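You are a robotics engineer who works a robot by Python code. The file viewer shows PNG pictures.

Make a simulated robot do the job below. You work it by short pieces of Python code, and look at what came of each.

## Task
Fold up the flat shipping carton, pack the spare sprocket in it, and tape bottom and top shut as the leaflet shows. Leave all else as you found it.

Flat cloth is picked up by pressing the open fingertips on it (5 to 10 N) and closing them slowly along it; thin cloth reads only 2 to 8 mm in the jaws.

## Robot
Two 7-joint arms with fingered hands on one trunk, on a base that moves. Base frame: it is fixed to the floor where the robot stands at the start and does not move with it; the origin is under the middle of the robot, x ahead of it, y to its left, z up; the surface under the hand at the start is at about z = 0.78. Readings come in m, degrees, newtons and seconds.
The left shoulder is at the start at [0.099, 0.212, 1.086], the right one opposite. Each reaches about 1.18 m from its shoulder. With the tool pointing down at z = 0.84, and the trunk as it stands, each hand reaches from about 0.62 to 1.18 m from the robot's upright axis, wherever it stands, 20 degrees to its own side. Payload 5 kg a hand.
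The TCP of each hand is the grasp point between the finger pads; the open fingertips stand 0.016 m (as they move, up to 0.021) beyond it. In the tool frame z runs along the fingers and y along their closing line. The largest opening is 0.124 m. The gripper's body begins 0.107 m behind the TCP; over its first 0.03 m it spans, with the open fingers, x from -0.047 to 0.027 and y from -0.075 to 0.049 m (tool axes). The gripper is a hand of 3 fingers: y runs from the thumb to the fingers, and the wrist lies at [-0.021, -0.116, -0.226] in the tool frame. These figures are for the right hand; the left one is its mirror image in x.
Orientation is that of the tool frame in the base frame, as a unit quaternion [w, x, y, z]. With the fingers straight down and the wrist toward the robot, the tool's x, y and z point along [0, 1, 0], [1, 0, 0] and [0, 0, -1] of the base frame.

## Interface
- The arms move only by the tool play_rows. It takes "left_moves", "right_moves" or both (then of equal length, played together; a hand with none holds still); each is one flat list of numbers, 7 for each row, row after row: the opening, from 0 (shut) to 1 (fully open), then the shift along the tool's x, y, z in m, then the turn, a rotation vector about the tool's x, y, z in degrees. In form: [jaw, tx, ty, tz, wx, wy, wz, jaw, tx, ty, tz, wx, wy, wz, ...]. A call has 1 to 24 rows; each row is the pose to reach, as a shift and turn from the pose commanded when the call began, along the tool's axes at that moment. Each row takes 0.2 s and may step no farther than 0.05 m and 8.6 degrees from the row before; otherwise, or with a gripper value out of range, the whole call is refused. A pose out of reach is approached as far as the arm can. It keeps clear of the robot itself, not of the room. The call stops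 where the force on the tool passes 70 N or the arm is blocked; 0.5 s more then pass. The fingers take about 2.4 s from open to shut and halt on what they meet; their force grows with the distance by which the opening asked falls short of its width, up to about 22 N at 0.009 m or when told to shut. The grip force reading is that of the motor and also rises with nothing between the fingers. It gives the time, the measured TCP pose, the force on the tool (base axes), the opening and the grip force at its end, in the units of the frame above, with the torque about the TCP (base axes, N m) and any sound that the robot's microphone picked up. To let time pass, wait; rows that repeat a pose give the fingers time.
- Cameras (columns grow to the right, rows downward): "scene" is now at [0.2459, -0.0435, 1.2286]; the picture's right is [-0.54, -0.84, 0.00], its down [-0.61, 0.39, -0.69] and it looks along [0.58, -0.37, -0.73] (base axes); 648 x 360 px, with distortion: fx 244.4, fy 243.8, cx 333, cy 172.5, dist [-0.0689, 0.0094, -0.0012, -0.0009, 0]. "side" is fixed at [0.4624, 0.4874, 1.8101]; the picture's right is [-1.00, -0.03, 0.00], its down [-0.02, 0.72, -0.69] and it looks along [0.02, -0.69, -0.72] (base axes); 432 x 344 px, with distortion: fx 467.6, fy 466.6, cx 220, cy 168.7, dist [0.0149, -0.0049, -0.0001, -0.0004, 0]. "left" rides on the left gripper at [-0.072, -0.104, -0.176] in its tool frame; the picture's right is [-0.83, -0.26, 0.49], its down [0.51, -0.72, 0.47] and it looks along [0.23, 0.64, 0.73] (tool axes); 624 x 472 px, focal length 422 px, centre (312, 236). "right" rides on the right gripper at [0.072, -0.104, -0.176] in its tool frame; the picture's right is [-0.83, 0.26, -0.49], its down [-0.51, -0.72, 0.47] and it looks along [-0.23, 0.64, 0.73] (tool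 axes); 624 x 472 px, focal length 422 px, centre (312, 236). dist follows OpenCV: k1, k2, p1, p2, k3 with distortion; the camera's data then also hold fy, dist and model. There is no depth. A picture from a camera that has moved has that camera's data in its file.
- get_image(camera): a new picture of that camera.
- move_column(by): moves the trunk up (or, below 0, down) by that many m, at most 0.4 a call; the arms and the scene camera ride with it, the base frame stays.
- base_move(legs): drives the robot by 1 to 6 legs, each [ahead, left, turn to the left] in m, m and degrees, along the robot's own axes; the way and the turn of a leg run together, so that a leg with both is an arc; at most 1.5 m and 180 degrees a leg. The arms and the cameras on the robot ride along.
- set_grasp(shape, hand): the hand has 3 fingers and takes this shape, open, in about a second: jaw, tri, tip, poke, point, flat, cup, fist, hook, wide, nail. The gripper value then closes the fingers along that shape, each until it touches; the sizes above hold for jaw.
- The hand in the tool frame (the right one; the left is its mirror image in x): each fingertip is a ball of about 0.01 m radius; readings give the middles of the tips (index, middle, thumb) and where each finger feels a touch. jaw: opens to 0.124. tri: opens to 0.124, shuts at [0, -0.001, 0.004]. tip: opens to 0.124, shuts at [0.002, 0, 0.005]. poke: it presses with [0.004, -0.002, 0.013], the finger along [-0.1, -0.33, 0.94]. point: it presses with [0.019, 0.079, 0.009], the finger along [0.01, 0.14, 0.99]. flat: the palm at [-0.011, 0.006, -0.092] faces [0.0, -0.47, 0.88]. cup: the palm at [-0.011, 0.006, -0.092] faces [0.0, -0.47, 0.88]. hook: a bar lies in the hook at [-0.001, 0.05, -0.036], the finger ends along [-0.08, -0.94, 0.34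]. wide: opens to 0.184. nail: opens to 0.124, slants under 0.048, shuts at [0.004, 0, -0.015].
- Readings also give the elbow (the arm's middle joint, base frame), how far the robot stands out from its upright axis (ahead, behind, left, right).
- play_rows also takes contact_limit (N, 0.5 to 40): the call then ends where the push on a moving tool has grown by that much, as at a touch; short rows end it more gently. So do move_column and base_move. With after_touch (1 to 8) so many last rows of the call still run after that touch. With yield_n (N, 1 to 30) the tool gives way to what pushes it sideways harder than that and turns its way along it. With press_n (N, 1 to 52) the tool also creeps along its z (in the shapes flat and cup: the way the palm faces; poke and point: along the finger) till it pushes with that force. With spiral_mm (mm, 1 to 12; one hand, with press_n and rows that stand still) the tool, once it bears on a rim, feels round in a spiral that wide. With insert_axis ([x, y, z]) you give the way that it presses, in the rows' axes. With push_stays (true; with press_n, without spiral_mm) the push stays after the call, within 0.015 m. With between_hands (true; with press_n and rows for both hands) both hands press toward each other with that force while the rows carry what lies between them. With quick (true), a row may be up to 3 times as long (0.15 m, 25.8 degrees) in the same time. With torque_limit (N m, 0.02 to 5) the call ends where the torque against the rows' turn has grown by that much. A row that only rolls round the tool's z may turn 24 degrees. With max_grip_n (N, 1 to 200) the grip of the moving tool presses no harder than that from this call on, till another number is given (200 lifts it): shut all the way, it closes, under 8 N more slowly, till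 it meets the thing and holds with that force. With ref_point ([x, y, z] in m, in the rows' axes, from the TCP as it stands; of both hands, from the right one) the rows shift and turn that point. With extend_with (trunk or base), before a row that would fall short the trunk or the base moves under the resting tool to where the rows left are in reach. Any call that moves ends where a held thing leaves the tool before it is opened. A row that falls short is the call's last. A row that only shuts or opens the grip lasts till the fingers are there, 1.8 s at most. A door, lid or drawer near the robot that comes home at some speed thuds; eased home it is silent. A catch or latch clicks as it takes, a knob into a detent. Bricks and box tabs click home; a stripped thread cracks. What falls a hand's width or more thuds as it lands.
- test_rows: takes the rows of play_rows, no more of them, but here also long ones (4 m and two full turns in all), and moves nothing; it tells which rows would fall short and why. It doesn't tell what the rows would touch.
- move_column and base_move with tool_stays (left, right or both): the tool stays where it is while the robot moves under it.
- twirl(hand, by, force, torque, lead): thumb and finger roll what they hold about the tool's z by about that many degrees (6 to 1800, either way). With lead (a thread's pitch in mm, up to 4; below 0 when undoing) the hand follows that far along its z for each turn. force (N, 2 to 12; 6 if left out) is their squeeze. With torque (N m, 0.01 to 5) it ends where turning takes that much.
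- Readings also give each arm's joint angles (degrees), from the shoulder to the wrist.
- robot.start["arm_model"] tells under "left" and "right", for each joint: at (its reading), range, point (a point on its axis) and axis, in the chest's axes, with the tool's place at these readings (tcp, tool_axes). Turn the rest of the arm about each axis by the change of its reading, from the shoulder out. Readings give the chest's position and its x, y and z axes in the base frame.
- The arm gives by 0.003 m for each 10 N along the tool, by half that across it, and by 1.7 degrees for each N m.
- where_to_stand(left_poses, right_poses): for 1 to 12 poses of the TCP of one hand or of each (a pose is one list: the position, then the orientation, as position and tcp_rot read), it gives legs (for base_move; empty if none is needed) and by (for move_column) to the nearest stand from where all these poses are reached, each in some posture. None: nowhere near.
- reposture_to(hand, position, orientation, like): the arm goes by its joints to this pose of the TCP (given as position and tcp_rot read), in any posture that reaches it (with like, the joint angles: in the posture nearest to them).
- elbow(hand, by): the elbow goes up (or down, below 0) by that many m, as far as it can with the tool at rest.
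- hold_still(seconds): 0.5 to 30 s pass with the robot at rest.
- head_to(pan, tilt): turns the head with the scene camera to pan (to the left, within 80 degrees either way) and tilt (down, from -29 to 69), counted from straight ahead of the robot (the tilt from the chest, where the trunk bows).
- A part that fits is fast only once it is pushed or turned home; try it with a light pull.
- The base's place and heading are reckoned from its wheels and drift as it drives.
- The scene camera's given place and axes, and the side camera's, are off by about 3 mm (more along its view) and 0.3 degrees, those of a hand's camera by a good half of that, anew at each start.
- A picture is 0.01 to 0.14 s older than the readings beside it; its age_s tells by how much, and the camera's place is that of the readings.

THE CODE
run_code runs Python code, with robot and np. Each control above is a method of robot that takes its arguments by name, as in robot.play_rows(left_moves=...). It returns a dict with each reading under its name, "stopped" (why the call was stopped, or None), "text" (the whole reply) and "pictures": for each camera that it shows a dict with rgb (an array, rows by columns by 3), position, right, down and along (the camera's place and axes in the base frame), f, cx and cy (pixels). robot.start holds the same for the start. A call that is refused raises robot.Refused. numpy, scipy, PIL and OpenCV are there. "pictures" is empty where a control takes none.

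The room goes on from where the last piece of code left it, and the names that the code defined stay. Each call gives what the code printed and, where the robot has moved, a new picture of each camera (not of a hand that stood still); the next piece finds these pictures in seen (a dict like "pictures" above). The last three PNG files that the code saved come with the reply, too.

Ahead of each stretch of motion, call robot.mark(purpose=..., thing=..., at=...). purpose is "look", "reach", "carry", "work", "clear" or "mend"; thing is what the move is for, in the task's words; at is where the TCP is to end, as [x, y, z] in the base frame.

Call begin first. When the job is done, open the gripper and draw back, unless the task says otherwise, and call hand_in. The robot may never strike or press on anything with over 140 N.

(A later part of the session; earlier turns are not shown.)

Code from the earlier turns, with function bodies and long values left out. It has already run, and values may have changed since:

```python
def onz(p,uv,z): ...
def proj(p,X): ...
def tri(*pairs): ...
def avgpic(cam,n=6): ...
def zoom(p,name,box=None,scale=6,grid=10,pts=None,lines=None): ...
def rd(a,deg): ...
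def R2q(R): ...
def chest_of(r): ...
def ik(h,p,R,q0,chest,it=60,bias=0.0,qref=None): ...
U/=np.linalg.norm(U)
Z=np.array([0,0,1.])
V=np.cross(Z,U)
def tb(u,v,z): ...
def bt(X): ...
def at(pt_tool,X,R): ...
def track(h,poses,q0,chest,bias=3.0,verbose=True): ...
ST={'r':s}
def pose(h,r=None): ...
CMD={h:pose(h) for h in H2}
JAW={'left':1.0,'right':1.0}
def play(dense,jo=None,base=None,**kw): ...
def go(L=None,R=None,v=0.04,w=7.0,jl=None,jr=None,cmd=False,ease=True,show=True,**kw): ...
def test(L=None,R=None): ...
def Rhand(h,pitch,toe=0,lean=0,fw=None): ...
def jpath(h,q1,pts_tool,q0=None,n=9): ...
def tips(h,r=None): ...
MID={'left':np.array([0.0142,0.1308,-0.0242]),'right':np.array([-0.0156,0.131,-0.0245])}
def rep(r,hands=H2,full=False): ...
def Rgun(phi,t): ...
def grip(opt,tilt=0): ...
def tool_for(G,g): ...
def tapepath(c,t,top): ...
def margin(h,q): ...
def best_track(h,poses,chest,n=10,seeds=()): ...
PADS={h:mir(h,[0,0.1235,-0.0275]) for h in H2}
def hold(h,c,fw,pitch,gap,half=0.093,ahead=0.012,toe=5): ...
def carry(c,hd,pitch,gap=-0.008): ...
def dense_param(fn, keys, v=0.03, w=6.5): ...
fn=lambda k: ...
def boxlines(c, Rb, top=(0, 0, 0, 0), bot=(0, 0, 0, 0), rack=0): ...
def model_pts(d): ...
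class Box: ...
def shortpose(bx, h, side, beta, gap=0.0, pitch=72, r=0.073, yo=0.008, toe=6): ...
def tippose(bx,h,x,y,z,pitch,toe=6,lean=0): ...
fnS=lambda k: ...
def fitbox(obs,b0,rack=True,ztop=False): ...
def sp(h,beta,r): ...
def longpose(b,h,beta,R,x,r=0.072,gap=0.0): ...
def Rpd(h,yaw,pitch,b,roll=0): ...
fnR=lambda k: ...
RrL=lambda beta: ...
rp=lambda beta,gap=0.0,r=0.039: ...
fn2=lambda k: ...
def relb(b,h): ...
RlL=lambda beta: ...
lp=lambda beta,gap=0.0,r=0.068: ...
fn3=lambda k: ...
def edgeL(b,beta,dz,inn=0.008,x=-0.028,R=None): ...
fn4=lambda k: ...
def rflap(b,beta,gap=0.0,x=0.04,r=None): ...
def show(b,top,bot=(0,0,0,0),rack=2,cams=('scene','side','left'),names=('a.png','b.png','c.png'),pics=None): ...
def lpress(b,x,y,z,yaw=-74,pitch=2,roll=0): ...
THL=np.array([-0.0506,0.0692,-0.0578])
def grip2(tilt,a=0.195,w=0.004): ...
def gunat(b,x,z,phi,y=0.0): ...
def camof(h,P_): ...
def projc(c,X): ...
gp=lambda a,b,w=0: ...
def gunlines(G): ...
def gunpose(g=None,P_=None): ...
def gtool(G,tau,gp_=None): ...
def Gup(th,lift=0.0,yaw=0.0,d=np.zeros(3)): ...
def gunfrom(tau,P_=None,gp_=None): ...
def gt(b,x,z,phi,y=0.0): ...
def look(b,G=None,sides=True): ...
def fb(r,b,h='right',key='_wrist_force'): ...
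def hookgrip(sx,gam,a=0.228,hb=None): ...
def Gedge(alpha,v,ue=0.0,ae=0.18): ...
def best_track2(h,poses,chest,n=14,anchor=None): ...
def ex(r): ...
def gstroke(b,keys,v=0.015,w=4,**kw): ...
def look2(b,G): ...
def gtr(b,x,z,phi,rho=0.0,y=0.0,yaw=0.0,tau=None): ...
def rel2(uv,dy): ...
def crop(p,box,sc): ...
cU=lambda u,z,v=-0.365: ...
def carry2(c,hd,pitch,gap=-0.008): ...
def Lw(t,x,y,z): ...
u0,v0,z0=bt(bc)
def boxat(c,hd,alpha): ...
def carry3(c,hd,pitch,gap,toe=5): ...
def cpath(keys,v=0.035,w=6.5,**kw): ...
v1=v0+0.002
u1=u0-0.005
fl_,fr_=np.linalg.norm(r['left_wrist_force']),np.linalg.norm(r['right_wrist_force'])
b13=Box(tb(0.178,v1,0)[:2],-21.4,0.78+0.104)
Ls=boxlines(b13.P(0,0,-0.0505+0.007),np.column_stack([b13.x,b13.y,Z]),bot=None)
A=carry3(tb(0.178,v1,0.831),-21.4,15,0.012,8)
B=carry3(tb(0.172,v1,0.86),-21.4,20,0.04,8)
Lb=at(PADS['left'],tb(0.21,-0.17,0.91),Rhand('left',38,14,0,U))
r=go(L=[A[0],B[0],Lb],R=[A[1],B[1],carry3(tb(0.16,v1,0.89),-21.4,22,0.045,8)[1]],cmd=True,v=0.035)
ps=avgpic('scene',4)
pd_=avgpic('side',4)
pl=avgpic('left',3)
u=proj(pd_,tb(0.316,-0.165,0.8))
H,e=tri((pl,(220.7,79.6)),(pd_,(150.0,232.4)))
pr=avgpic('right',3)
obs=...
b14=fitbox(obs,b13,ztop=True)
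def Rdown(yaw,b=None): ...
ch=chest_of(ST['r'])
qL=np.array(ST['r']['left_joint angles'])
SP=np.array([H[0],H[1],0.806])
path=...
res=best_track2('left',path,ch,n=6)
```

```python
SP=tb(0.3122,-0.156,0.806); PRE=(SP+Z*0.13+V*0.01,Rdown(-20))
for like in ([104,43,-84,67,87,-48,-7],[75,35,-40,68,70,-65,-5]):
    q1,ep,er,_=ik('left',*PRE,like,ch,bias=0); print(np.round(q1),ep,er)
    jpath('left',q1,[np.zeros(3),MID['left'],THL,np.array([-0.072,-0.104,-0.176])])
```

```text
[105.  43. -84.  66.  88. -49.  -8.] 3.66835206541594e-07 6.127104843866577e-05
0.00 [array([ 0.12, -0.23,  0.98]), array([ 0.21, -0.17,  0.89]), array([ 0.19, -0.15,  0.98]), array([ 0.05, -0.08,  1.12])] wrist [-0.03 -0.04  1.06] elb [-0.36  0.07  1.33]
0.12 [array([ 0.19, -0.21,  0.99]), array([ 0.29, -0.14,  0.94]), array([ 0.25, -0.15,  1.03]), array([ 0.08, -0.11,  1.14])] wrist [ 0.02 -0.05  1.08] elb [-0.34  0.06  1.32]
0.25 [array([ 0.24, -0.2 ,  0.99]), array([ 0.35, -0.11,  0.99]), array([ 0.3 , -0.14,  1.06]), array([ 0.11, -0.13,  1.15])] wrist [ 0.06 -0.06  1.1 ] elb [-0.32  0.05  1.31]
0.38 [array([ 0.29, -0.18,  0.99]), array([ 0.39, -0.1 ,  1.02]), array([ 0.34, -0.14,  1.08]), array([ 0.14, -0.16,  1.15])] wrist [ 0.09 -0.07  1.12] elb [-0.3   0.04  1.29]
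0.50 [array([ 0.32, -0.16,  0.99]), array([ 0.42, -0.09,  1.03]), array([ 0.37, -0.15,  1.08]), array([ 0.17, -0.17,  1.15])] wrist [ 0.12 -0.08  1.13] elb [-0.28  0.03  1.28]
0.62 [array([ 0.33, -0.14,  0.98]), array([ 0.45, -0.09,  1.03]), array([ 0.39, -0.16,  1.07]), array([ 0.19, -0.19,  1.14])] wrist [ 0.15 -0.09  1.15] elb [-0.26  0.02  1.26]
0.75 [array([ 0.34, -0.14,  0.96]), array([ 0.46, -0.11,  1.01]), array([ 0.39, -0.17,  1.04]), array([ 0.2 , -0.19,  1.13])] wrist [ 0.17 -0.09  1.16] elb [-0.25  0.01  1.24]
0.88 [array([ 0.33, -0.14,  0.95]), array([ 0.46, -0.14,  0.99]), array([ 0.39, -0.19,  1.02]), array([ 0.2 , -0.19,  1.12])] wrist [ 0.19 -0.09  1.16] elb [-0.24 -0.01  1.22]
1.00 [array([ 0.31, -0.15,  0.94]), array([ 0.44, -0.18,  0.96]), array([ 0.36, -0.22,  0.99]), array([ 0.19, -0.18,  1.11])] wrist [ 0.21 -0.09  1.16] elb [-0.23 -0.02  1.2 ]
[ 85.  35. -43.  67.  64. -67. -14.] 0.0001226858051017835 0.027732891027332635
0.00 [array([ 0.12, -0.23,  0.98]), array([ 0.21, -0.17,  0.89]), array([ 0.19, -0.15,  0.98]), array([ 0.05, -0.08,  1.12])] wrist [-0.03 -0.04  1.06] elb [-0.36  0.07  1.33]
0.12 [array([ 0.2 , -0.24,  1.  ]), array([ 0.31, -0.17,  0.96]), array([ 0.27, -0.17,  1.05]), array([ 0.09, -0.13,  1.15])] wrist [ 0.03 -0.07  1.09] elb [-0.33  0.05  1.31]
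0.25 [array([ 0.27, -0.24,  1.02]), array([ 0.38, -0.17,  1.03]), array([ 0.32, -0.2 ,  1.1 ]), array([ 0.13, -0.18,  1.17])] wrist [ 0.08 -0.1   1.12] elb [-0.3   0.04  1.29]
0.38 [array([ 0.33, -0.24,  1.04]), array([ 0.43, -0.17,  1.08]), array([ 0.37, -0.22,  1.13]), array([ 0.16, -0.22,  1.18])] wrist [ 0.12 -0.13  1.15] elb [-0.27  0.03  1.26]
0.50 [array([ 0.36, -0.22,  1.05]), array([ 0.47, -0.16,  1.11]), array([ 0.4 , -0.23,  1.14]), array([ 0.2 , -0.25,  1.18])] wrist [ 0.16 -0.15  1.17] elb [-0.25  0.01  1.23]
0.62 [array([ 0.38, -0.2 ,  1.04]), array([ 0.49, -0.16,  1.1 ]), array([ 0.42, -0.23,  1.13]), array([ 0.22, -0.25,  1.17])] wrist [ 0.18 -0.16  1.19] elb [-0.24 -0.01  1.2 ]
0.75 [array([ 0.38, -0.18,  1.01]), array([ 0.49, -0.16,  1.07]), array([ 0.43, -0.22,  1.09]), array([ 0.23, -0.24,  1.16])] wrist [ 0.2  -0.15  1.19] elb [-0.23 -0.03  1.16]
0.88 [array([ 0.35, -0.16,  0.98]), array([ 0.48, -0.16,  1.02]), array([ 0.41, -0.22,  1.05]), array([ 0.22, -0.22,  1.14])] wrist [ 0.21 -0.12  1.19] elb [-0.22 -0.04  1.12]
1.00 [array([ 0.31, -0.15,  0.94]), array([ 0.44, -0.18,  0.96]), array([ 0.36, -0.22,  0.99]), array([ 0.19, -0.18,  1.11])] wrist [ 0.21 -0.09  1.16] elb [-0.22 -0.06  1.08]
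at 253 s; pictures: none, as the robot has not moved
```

```python
from PIL import Image
P={c:avgpic(c,4) for c in ['scene','side','left']}
for c,n in zip(['scene','side','left'],['a.png','b.png','c.png']):
    im=Image.fromarray(np.clip(P[c]['rgb'],0,255).astype(np.uint8)); s=2 if c!='side' else 3
    im.resize((im.width*s,im.height*s),Image.LANCZOS).save(n)
rep(ST['r'])
```

```text
l t=252.7 p [0.4611, -0.2192, 0.977] F [0.3, 0.8, -0.7] M [-0.03, -0.03, 0.0] w 0.1191 g 0.0 q [ 137   61 -146  100   25   21  174]
r t=252.7 p [0.3362, -0.4016, 0.9266] F [-0.2, -0.4, 0.7] M [0.02, 0.01, 0.02] w 0.119 g 0.0 q [ 41  33 -46 125  -8 -48 146]
Traceback (most recent call last):
  File "code139", line 6, in <module>
    rep(ST['r'])
    ~~~^^^^^^^^^
  File "code15", line 11, in rep
    known=set(s.keys())
              ^^^^^^
AttributeError: 'int' object has no attribute 'keys'
at 253 s; pictures: a.png, b.png, c.png
```

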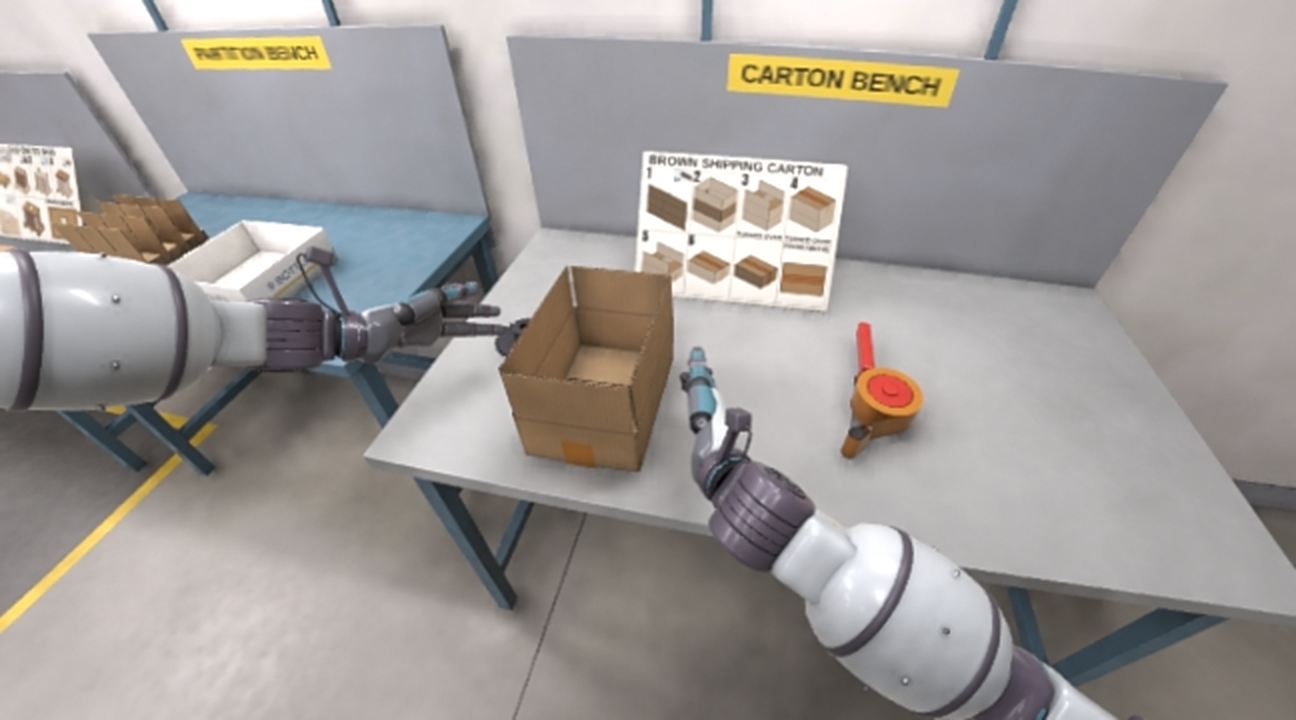

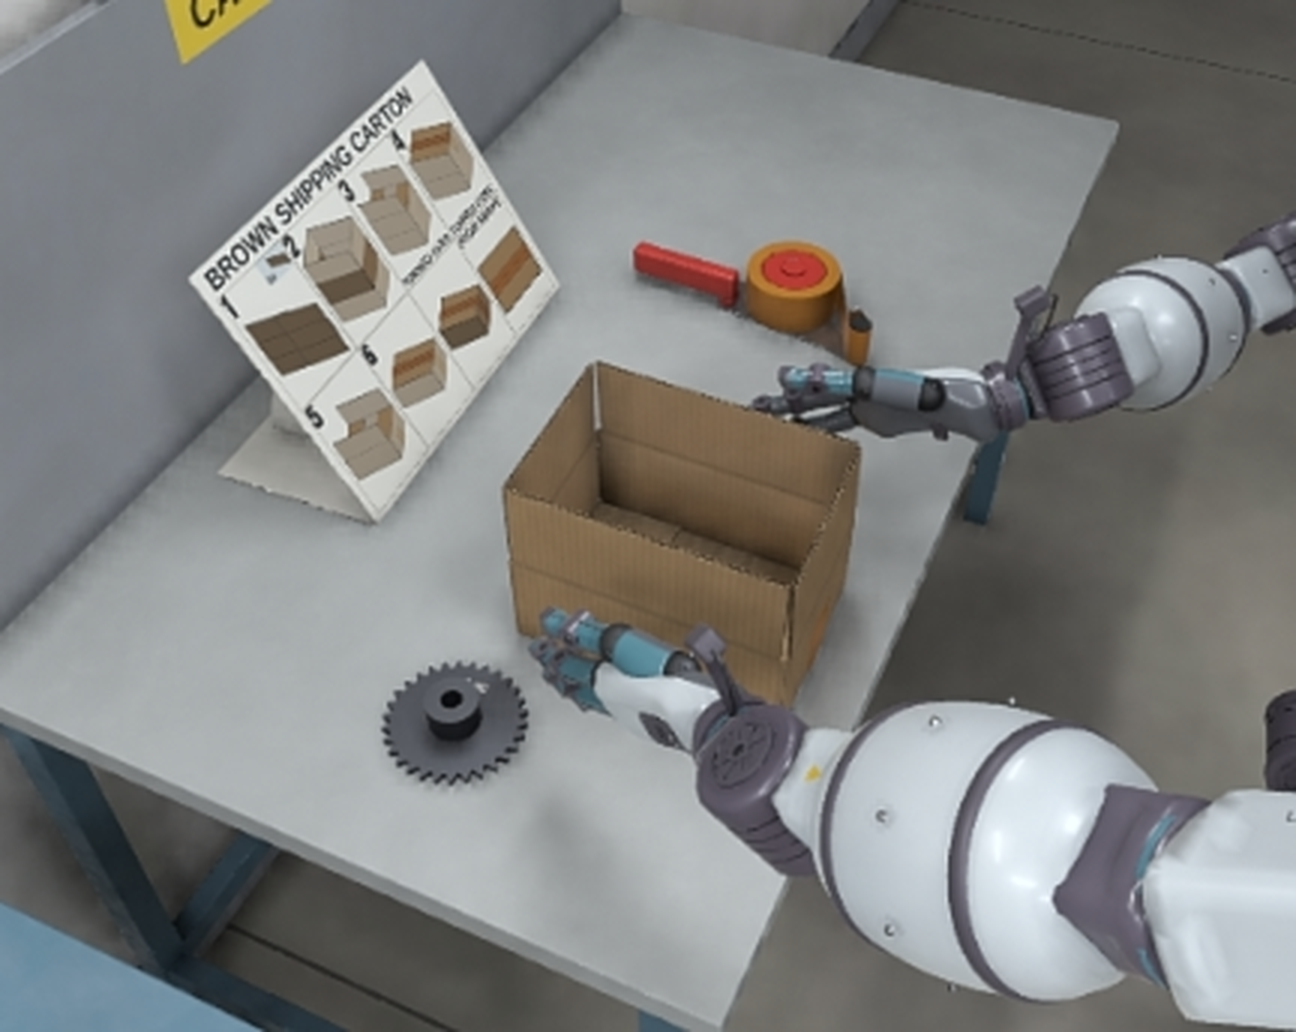

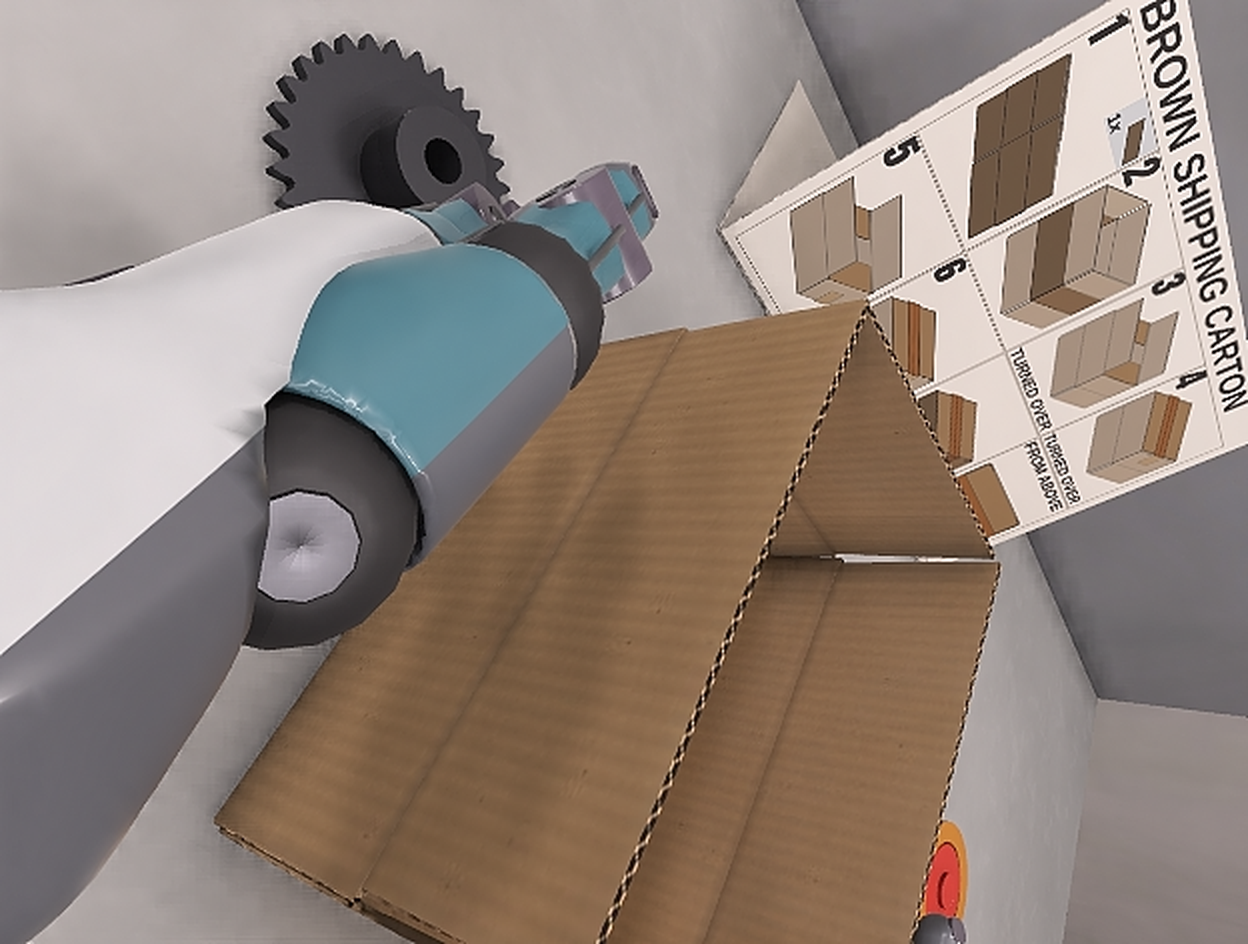

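```python
s=robot.start
robot.mark(purpose='reach',thing='spare sprocket',at=[float(x) for x in SP])
r=robot.reposture_to(hand='left',position=[float(x) for x in PRE[0]],orientation=[float(x) for x in R2q(PRE[1])],like=[105,43,-84,66,88,-49,-8]); rep(r)
if not r['stopped']:
    r=robot.set_grasp(shape='jaw',hand='left'); rep(r,('left',)); CMD['left']=PRE; JAW['left']=1.0
print(PRE[0],SP, r['left_fingertips'])
```

```text
l t=257.7 p [0.669, -0.213, 0.9354] F [0.3, 0.3, -0.1] M [0.03, 0.02, -0.01] w 0.1191 g 0.0 q [103  43 -80  67  86 -51  -8]
r t=257.7 p [0.3372, -0.4022, 0.9259] F [0.0, 0.9, -0.6] M [-0.01, -0.03, -0.01] w 0.119 g 0.1 q [ 41  33 -46 125  -8 -48 146]
l t=258.6 p [0.6691, -0.213, 0.9355] F [-0.1, 0.6, -0.3] M [0.03, 0.0, -0.02] w 0.1179 g 0.0 q [103  43 -80  67  86 -51  -8]
[ 0.6684 -0.2139  0.936 ] [ 0.6647 -0.2232  0.806 ] [[-0.0088, 0.0759, 0.0011], [0.0164, 0.0759, 0.004], [-0.0113, -0.0628, 0.0047]]
at 259 s; pictures: scene, left, side
```

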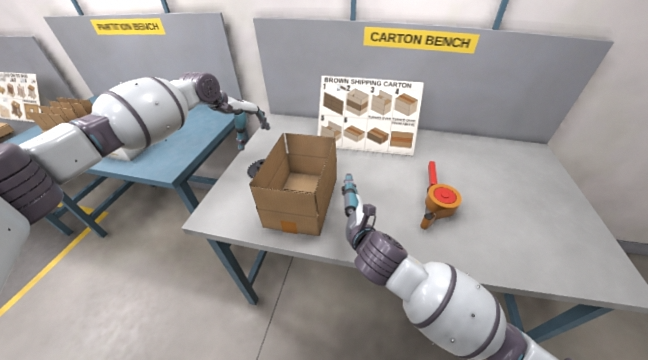

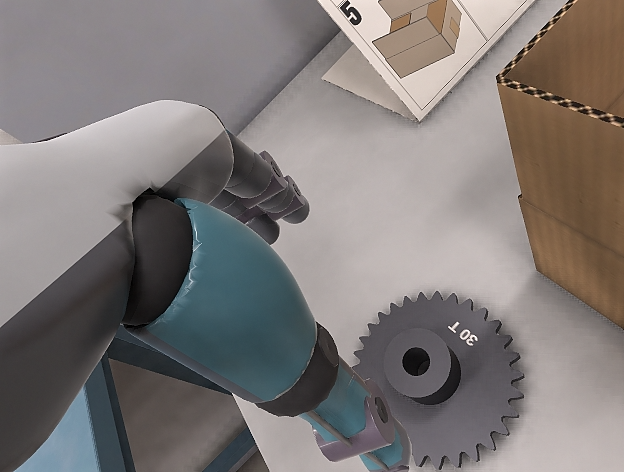

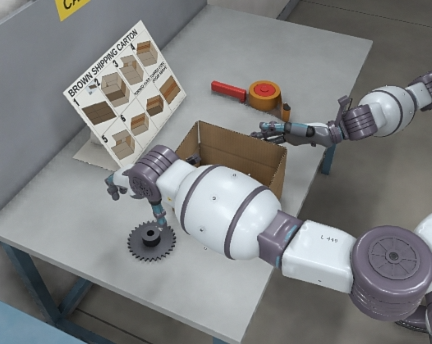

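```python
pl=avgpic('left',3)
th=np.linspace(0,2*np.pi,40)
def circ(C,rad): return [C+rad*(np.cos(t)*U+np.sin(t)*V) for t in th]
zoom(pl,'a.png',(335,280,535,472),5,10,lines=[circ(tb(0.3122,-0.156,0.817),0.024),circ(tb(0.3122,-0.156,0.787),0.065)])
print(bt(onz(pl,(417,361.5),0.817)))
Rs=Rdown(-20)
print('cam in box',b14.inv(SP+Rs@np.array([-0.072,-0.104,-0.176])),'tcp',b14.inv(SP))
ch=chest_of(ST['r'])
RB=Rdown(0,b14)
pathS=[(SP,Rs),(SP+Z*0.12+V*0.005,Rs),(b14.P(0.10,0.15,0.14),Rdown(-12,b14)),(b14.P(0.025,0.008,0.135),RB),(b14.P(0.025,0.008,-0.07),RB)]
o=track('left',pathS,ST['r']['left_joint angles'],ch)
for q,e,pts in o: print('wrist',np.round(b14.inv(pts[5]),3),'elbow',np.round(b14.inv(pts[3]),3))
for k,v in list(globals().items()):
    if type(v).__name__=='Box': print(k,np.round(bt(v.c)[:2],3),round(float(v.hd),1),round(float(v.top),4))
```

```text
[ 0.3081 -0.1654  0.817 ]
cam in box [0.0102 0.1704 0.1003] tcp [ 0.1313  0.2067 -0.0757]
l [ 93.  39. -78.  60.  83. -43. -13.] err 0.000 elbow [-0.22 -0.05  1.12] wrist [ 0.21 -0.1   1.03]
l [ 99.  42. -74.  67.  82. -53.  -8.] err 0.000 elbow [-0.23 -0.02  1.16] wrist [ 0.21 -0.09  1.15]
l [104.  45. -73.  82.  73. -61.  13.] err 0.000 elbow [-0.24 -0.01  1.2 ] wrist [ 0.17 -0.16  1.25]
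l [103.  43. -76. 104.  55. -72.  50.] err 0.000 elbow [-0.23 -0.02  1.19] wrist [ 0.08 -0.33  1.24]
l [ 88.  41. -79.  97.  40. -60.  53.] err 0.000 elbow [-0.25 -0.04  1.09] wrist [ 0.08 -0.33  1.04]
wrist [0.028 0.263 0.15 ] elbow [-0.405  0.298  0.236]
wrist [0.028 0.268 0.27 ] elbow [-0.412  0.32   0.281]
wrist [-0.009  0.195  0.366] elbow [-0.425  0.338  0.317]
wrist [-0.091  0.029  0.361] elbow [-0.414  0.328  0.309]
wrist [-0.091  0.029  0.156] elbow [-0.431  0.308  0.209]
bx [ 0.196 -0.468] -20.3 0.972
b2 [ 0.216 -0.465] -14.5 0.972
b3 [ 0.216 -0.465] -13.5 0.972
b4 [ 0.215 -0.464] -13.7 0.9699
b5 [ 0.196 -0.392] -3.7 0.971
b6 [ 0.181 -0.348] -7.0 0.9715
b7 [ 0.181 -0.348] -6.5 0.971
bt_ [ 0.189 -0.378] -9.0 0.971
b8 [ 0.191 -0.37 ] -7.8 0.971
b9 [ 0.191 -0.359] -7.8 0.971
b10 [ 0.192 -0.354] -7.4 0.971
b11 [ 0.19  -0.356] -6.4 0.9704
b12 [ 0.197 -0.369] -7.3 0.969
b13 [ 0.178 -0.365] -21.4 0.884
b14 [ 0.174 -0.358] -23.4 0.8817
at 259 s; pictures: a.png
```

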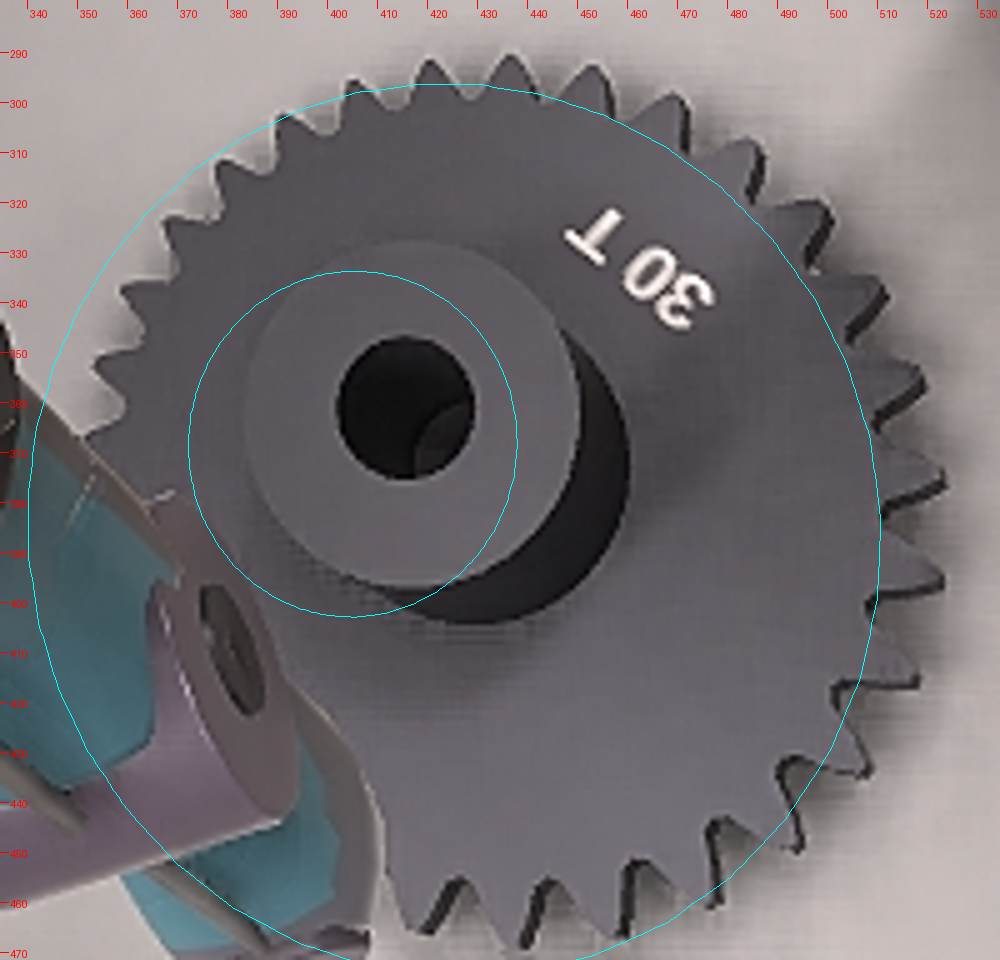

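```python
pd_=avgpic('side',6); ps=avgpic('scene',6)
Ls=[circ(tb(0.3081,-0.1654,0.817),0.024),circ(tb(0.3081,-0.1654,0.787),0.065)]
zoom(pd_,'a.png',(120,210,185,270),14,5,lines=Ls)
zoom(P['left'],'b.png',(120,5,280,125),6,10,lines=Ls)
zoom(ps,'c.png',(235,150,285,195),16,5,lines=Ls)
print(pl['position'],pose('left')[0]+pose('left')[1]@np.array([-0.072,-0.104,-0.176]))
```

```text
[ 0.5431 -0.1985  1.1107] [ 0.5435 -0.1982  1.1115]
at 259 s; pictures: a.png, b.png, c.png
```

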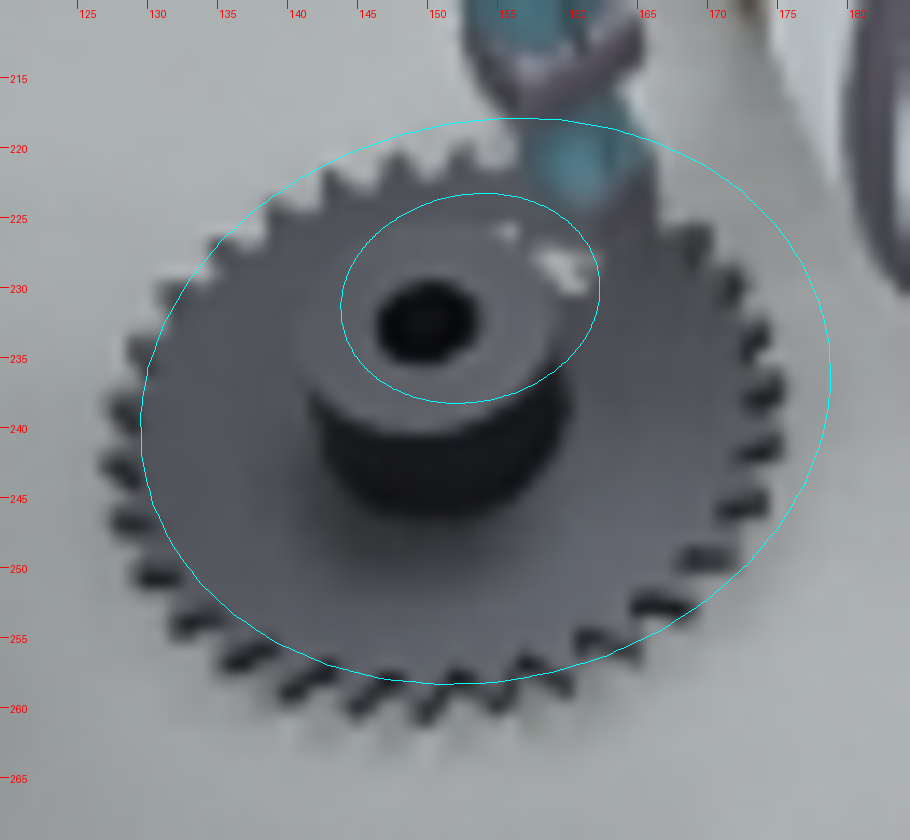

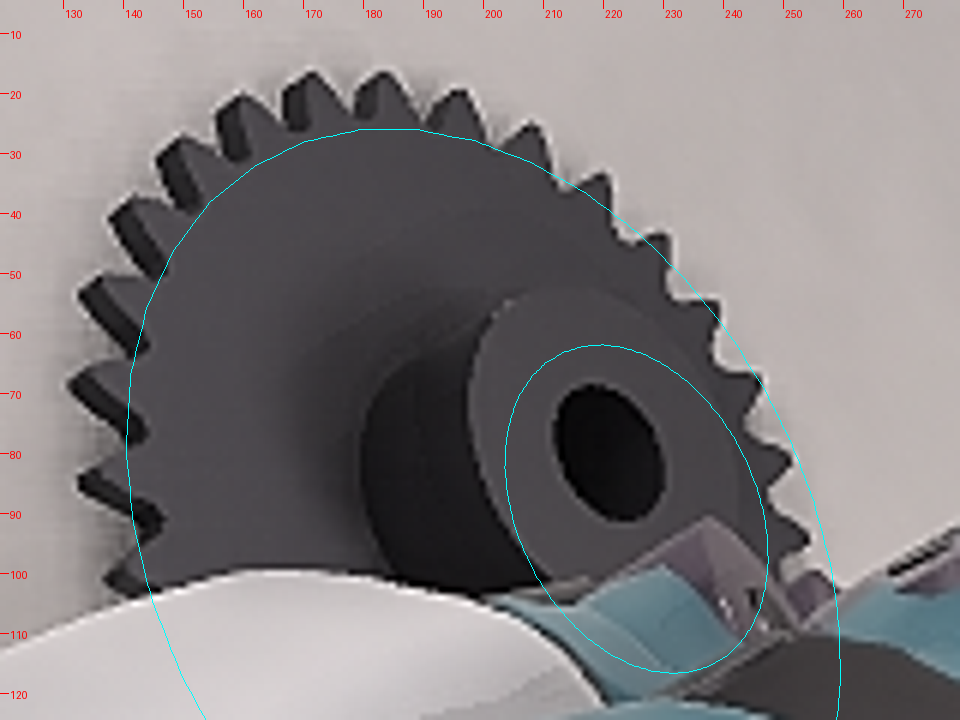

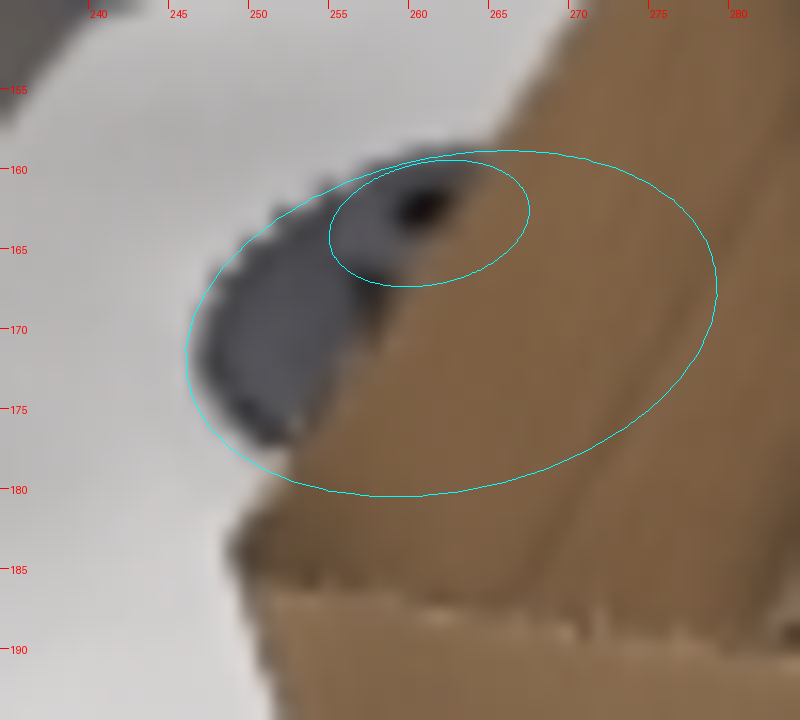

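```python
obs=[(pl,np.array([415.8,361])),(P['left'],np.array([221,80])),(pd_,np.array([150,232.6])),(ps,np.array([261,162.5]))]
for p_,uv in obs: print(np.round(bt(onz(p_,uv,0.817)),4), np.round(bt(p_['position']),3))
import itertools
X,e=tri(*obs); print('all',bt(X),e)
for i,j in itertools.combinations(range(4),2):
    X,e=tri(obs[i],obs[j]); print(i,j,np.round(bt(X),4),e)
print({k:v for k,v in pl.items() if k!='rgb'})
print(pose('left')[1]@np.array([0.23,0.64,0.73]),pose('left')[1]@np.array([-0.83,-0.26,0.49]))
```

```text
[ 0.309 -0.165  0.817] [ 0.19  -0.177  1.111]
[ 0.3099 -0.1563  0.817 ] [ 0.051 -0.078  1.121]
[ 0.3126 -0.1569  0.817 ] [-0.136  0.432  1.81 ]
[ 0.3131 -0.162   0.817 ] [-0.359 -0.56   1.423]
all [ 0.314  -0.1606  0.8126] [7.24, 3.66, 0.48, 0.69]
0 1 [ 0.3152 -0.1616  0.8075] [5.22, 4.37]
0 2 [ 0.3163 -0.1643  0.8041] [2.86, 0.75]
0 3 [ 0.3069 -0.1654  0.8224] [0.31, 0.05]
1 2 [ 0.3132 -0.1578  0.8141] [1.02, 0.35]
1 3 [ 0.3171 -0.1585  0.8111] [1.9, 0.44]
2 3 [ 0.3153 -0.1597  0.8136] [0.44, 0.29]
{'position': array([ 0.5431, -0.1985,  1.1107]), 'right': array([-0.7453, -0.4504, -0.4917]), 'down': array([-0.2059,  0.8569, -0.4726]), 'along': array([ 0.6343, -0.251 , -0.7313]), 'f': 421.6, 'cx': 312.0, 'cy': 236.0, 'age_s': 0.043}
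[ 0.632  -0.2511 -0.73  ] [-0.7442 -0.4502 -0.49  ]
at 259 s; pictures: none, as the robot has not moved
```

```python
HUB=tb(0.3115,-0.1625,0.810)
SP=HUB-Rs@np.array([0.002,0,0])
robot.mark(purpose='reach',thing='spare sprocket',at=[float(x) for x in SP])
r=go(L=[(SP+Z*0.05,Rs),(SP,Rs)],jl=[0.75,0.66],v=0.03,cmd=True)
print(r['left_fingertips'])
if not r['stopped'] and abs(r['left_wrist_force'][2])<3:
    r=robot.play_rows(left_moves=[0,0,0,0,0,0,0]*2); JAW['left']=0.0; rep(r,('left',)); print(r['left_fingertips'])
```

```text
l t=260.4 p [0.6595, -0.2308, 0.8103] F [0.7, 0.6, -0.5] M [0.0, -0.01, 0.02] w 0.0827 g 4.3 q [ 94  39 -80  62  84 -42 -10]
[[-0.0077, 0.0491, 0.005], [0.0154, 0.051, 0.0056], [-0.0002, -0.0515, 0.0032]]
l t=264.0 p [0.6593, -0.2306, 0.8102] F [0.5, 0.0, -0.6] M [0.02, 0.0, -0.01] w 0.0002 g 22.1 q [ 94  39 -80  62  84 -42 -10]
   left_mean force [-0.1, 0.07, 0.02]
   right_mean force [-0.03, 0.05, 0.03]
[[-0.0103, 0.0048, 0.0042], [0.0159, 0.002, 0.0032], [0.0011, -0.0064, 0.0018]]
at 264 s; pictures: scene, left, side
```

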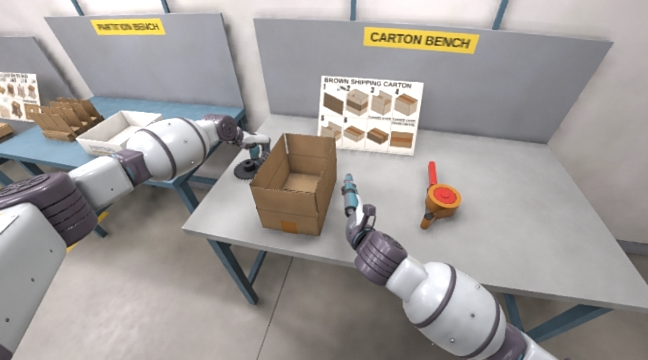

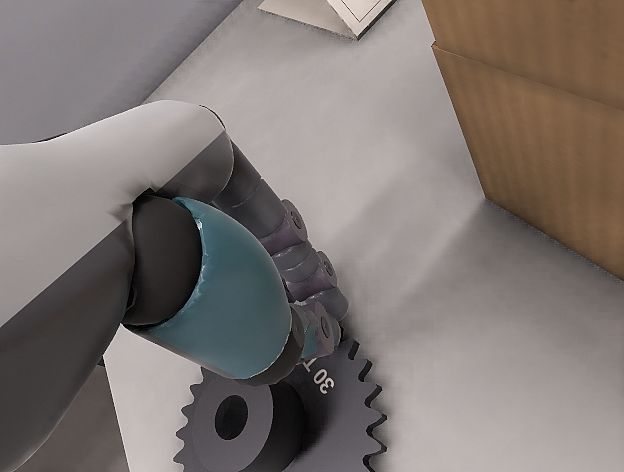

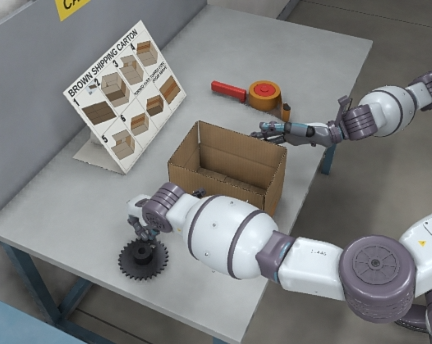

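```python
pl2=avgpic('left',3); pd2=avgpic('side',6); ps2=avgpic('scene',6)
T_=tips('left')
zoom(pl2,'a.png',(160,190,420,472),3.6,20,pts=list(T_))
zoom(pd2,'b.png',(105,185,195,290),9,5,pts=list(T_))
zoom(ps2,'c.png',(225,130,285,190),15,5,pts=list(T_))
print([np.round(bt(t),4) for t in T_])
```

```text
[array([ 0.3108, -0.1762,  0.806 ]), array([ 0.3172, -0.1506,  0.807 ]), array([ 0.3042, -0.1617,  0.8084])]
at 264 s; pictures: a.png, b.png, c.png
```

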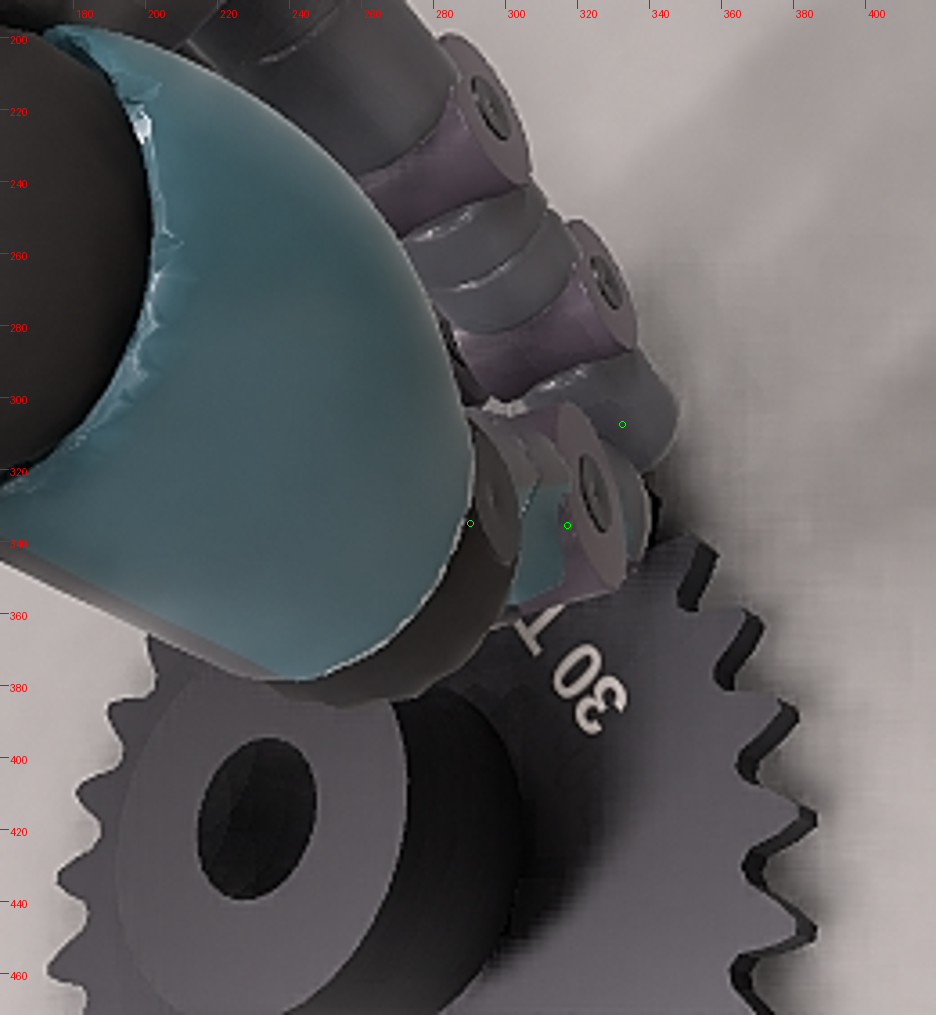

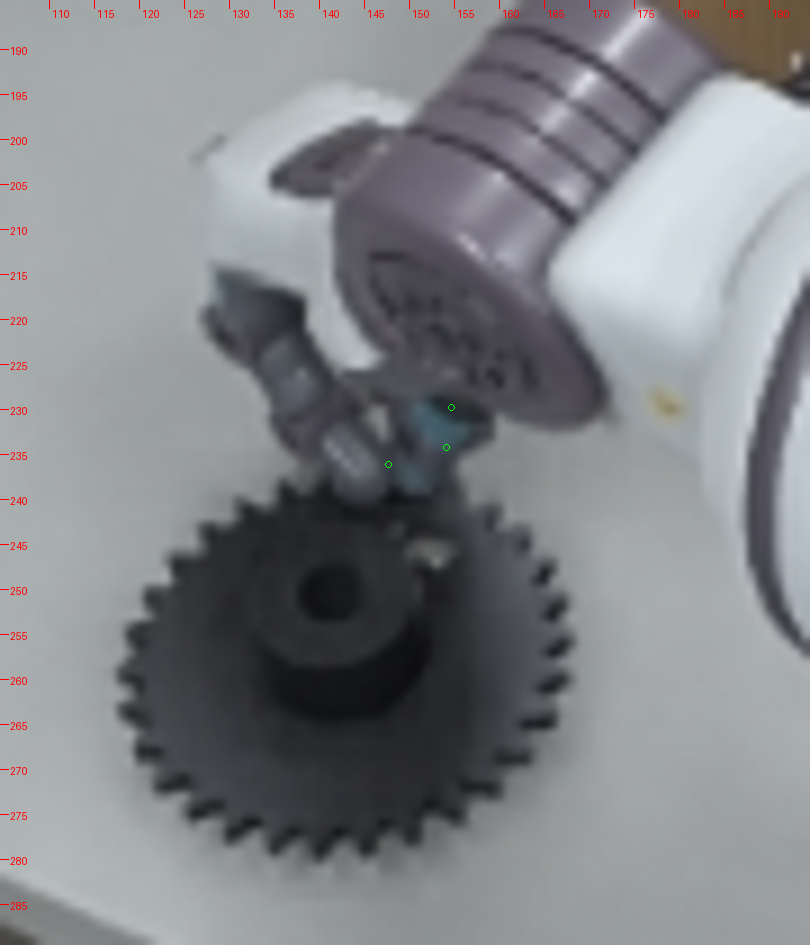

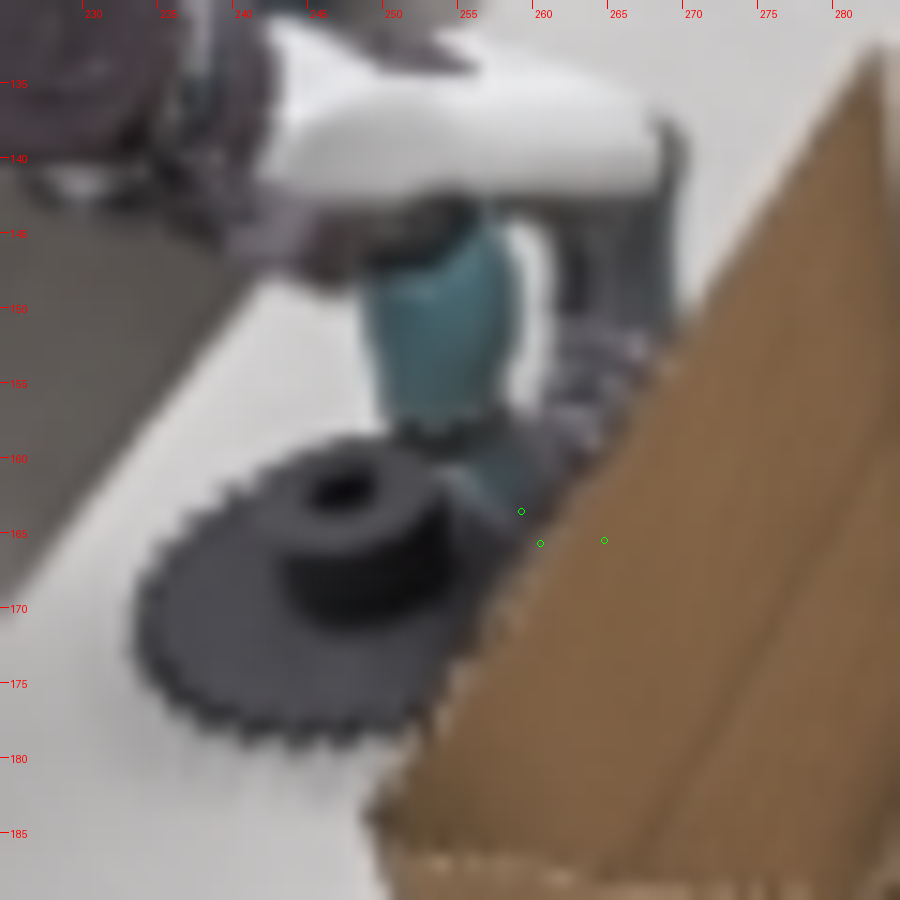

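```python
from scipy.optimize import least_squares
# picture pl (5x zoom from 335,280), picture pl2 (3.6x zoom from 160,190)
def z1(x,y): return np.array([335+x/5-0.4,280+y/5-0.4])
def z2(x,y): return np.array([160+x/3.6-0.36,190+y/3.6-0.36])
bore1=[z1(337,408),z1(405,336),z1(475,408),z1(405,480)]
top1=[z1(580,415),z1(560,330),z1(415,586),z1(247,410),z1(410,240)]
bot1=[z1(629,465),z1(480,624),z1(590,577),z1(608,380)]
tip1=[z1(510,55),z1(430,60),z1(820,200),z1(925,375),z1(944,580),z1(95,362),z1(520,947),z1(790,850),z1(220,162)]
bore2=[z2(197,832),z2(268,737),z2(317,803),z2(245,900)]
top2=[z2(407,790),z2(395,700),z2(370,930),z2(117,850),z2(290,1010)]
bot2=[z2(522,820),z2(495,950),z2(490,730),z2(440,1012)]
tip2=[z2(695,535),z2(750,610),z2(783,705),z2(800,815),z2(800,930),z2(57,878),z2(48,970),z2(76,792),z2(108,708)]
def res(x,zt=0.780):
    u1,v1,u2,v2,H,rb,rh,rt=x; out=[]
    for p_,C,sets in ((pl,tb(u1,v1,0),(bore1,top1,bot1,tip1)),(pl2,tb(u2,v2,0),(bore2,top2,bot2,tip2))):
        for pts_,z_,rad in zip(sets,(zt+0.007+H,zt+0.007+H,zt+0.007,zt+0.007),(rb,rh,rh,rt)):
            for uv in pts_: out.append((np.linalg.norm((onz(p_,uv,z_)-C)[:2])-rad)*1000)
    return out
for zt in (0.775,0.780,0.785):
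    o=least_squares(res,[0.31,-0.165,0.31,-0.11,0.03,0.01,0.024,0.065],kwargs={'zt':zt}); print(zt,np.round(o.x,4),np.round(np.sqrt(np.mean(o.fun**2)),3))
o=least_squares(res,[0.31,-0.165,0.31,-0.11,0.03,0.01,0.024,0.065]); FS=o.x
pT,RT=pose('left')
print('hub before in tool',RT.T@(tb(FS[0],FS[1],0.81)-pT),'now',RT.T@(tb(FS[2],FS[3],0.81)-pT))
print(bt(onz(pd2,(141.2,250.3),0.815)),bt(onz(ps2,(247.3,162.2),0.815)))
```

```text
0.775 [ 0.311  -0.1648  0.3054 -0.1043  0.0301  0.0102  0.0244  0.0662] 0.339
0.78 [ 0.3092 -0.165   0.3025 -0.1065  0.0294  0.01    0.0239  0.0649] 0.236
0.785 [ 0.3073 -0.1653  0.2997 -0.1087  0.0287  0.0098  0.0234  0.0636] 0.299
hub before in tool [-0.0004 -0.0006  0.0002] now [ 0.0523 -0.0269  0.0002]
[ 0.3073 -0.1015  0.815 ] [ 0.3087 -0.1057  0.815 ]
at 264 s; pictures: none, as the robot has not moved
```

```python
HUB=tb(FS[2],FS[3],0.8085)
SP2=HUB-Rs@np.array([-0.001,0,0])
robot.mark(purpose='mend',thing='spare sprocket',at=[float(x) for x in SP2])
p0=CMD['left'][0]; d=Rs.T@(SP2-p0); print(d)
ks=[(0.0,-0.003,0.66),(0.0,-0.008,0.66),(0,-0.014,0.66),(0,-0.02,0.66),(0.0,-0.024,0.66),(0.002,d[1],0.66),(0.008,d[1],0.66),(0.02,d[1],0.66),(0.035,d[1],0.66),(0.047,d[1],0.66),(d[0],d[1],0.66)]
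dense={'left':[(p0+Rs@np.array([a,b_,d[2]*(i+1)/len(ks)]),Rs) for i,(a,b_,j) in enumerate(ks)]}
r=play(dense,{'left':np.array([k[2] for k in ks])},{'left':CMD['left']}); rep(r,('left',)); print(r['left_fingertips'])
pl3=avgpic('left',2)
zoom(pl3,'a.png',(160,190,460,472),3.4,20,pts=list(tips('left')),lines=[circ(tb(FS[2],FS[3],0.8164),0.024),circ(tb(FS[2],FS[3],0.787),0.065)])
```

```text
[ 0.0525 -0.0276  0.0015]
l t=266.7 p [0.673, -0.1726, 0.8077] F [-0.1, -0.2, -0.9] M [-0.01, -0.04, -0.01] w 0.0811 g 0.0 q [ 93  41 -78  58  89 -43 -19]
[[-0.0077, 0.0491, 0.0045], [0.0159, 0.0515, 0.0045], [-0.0002, -0.0514, 0.0036]]
at 267 s; pictures: scene, left, side, a.png
```

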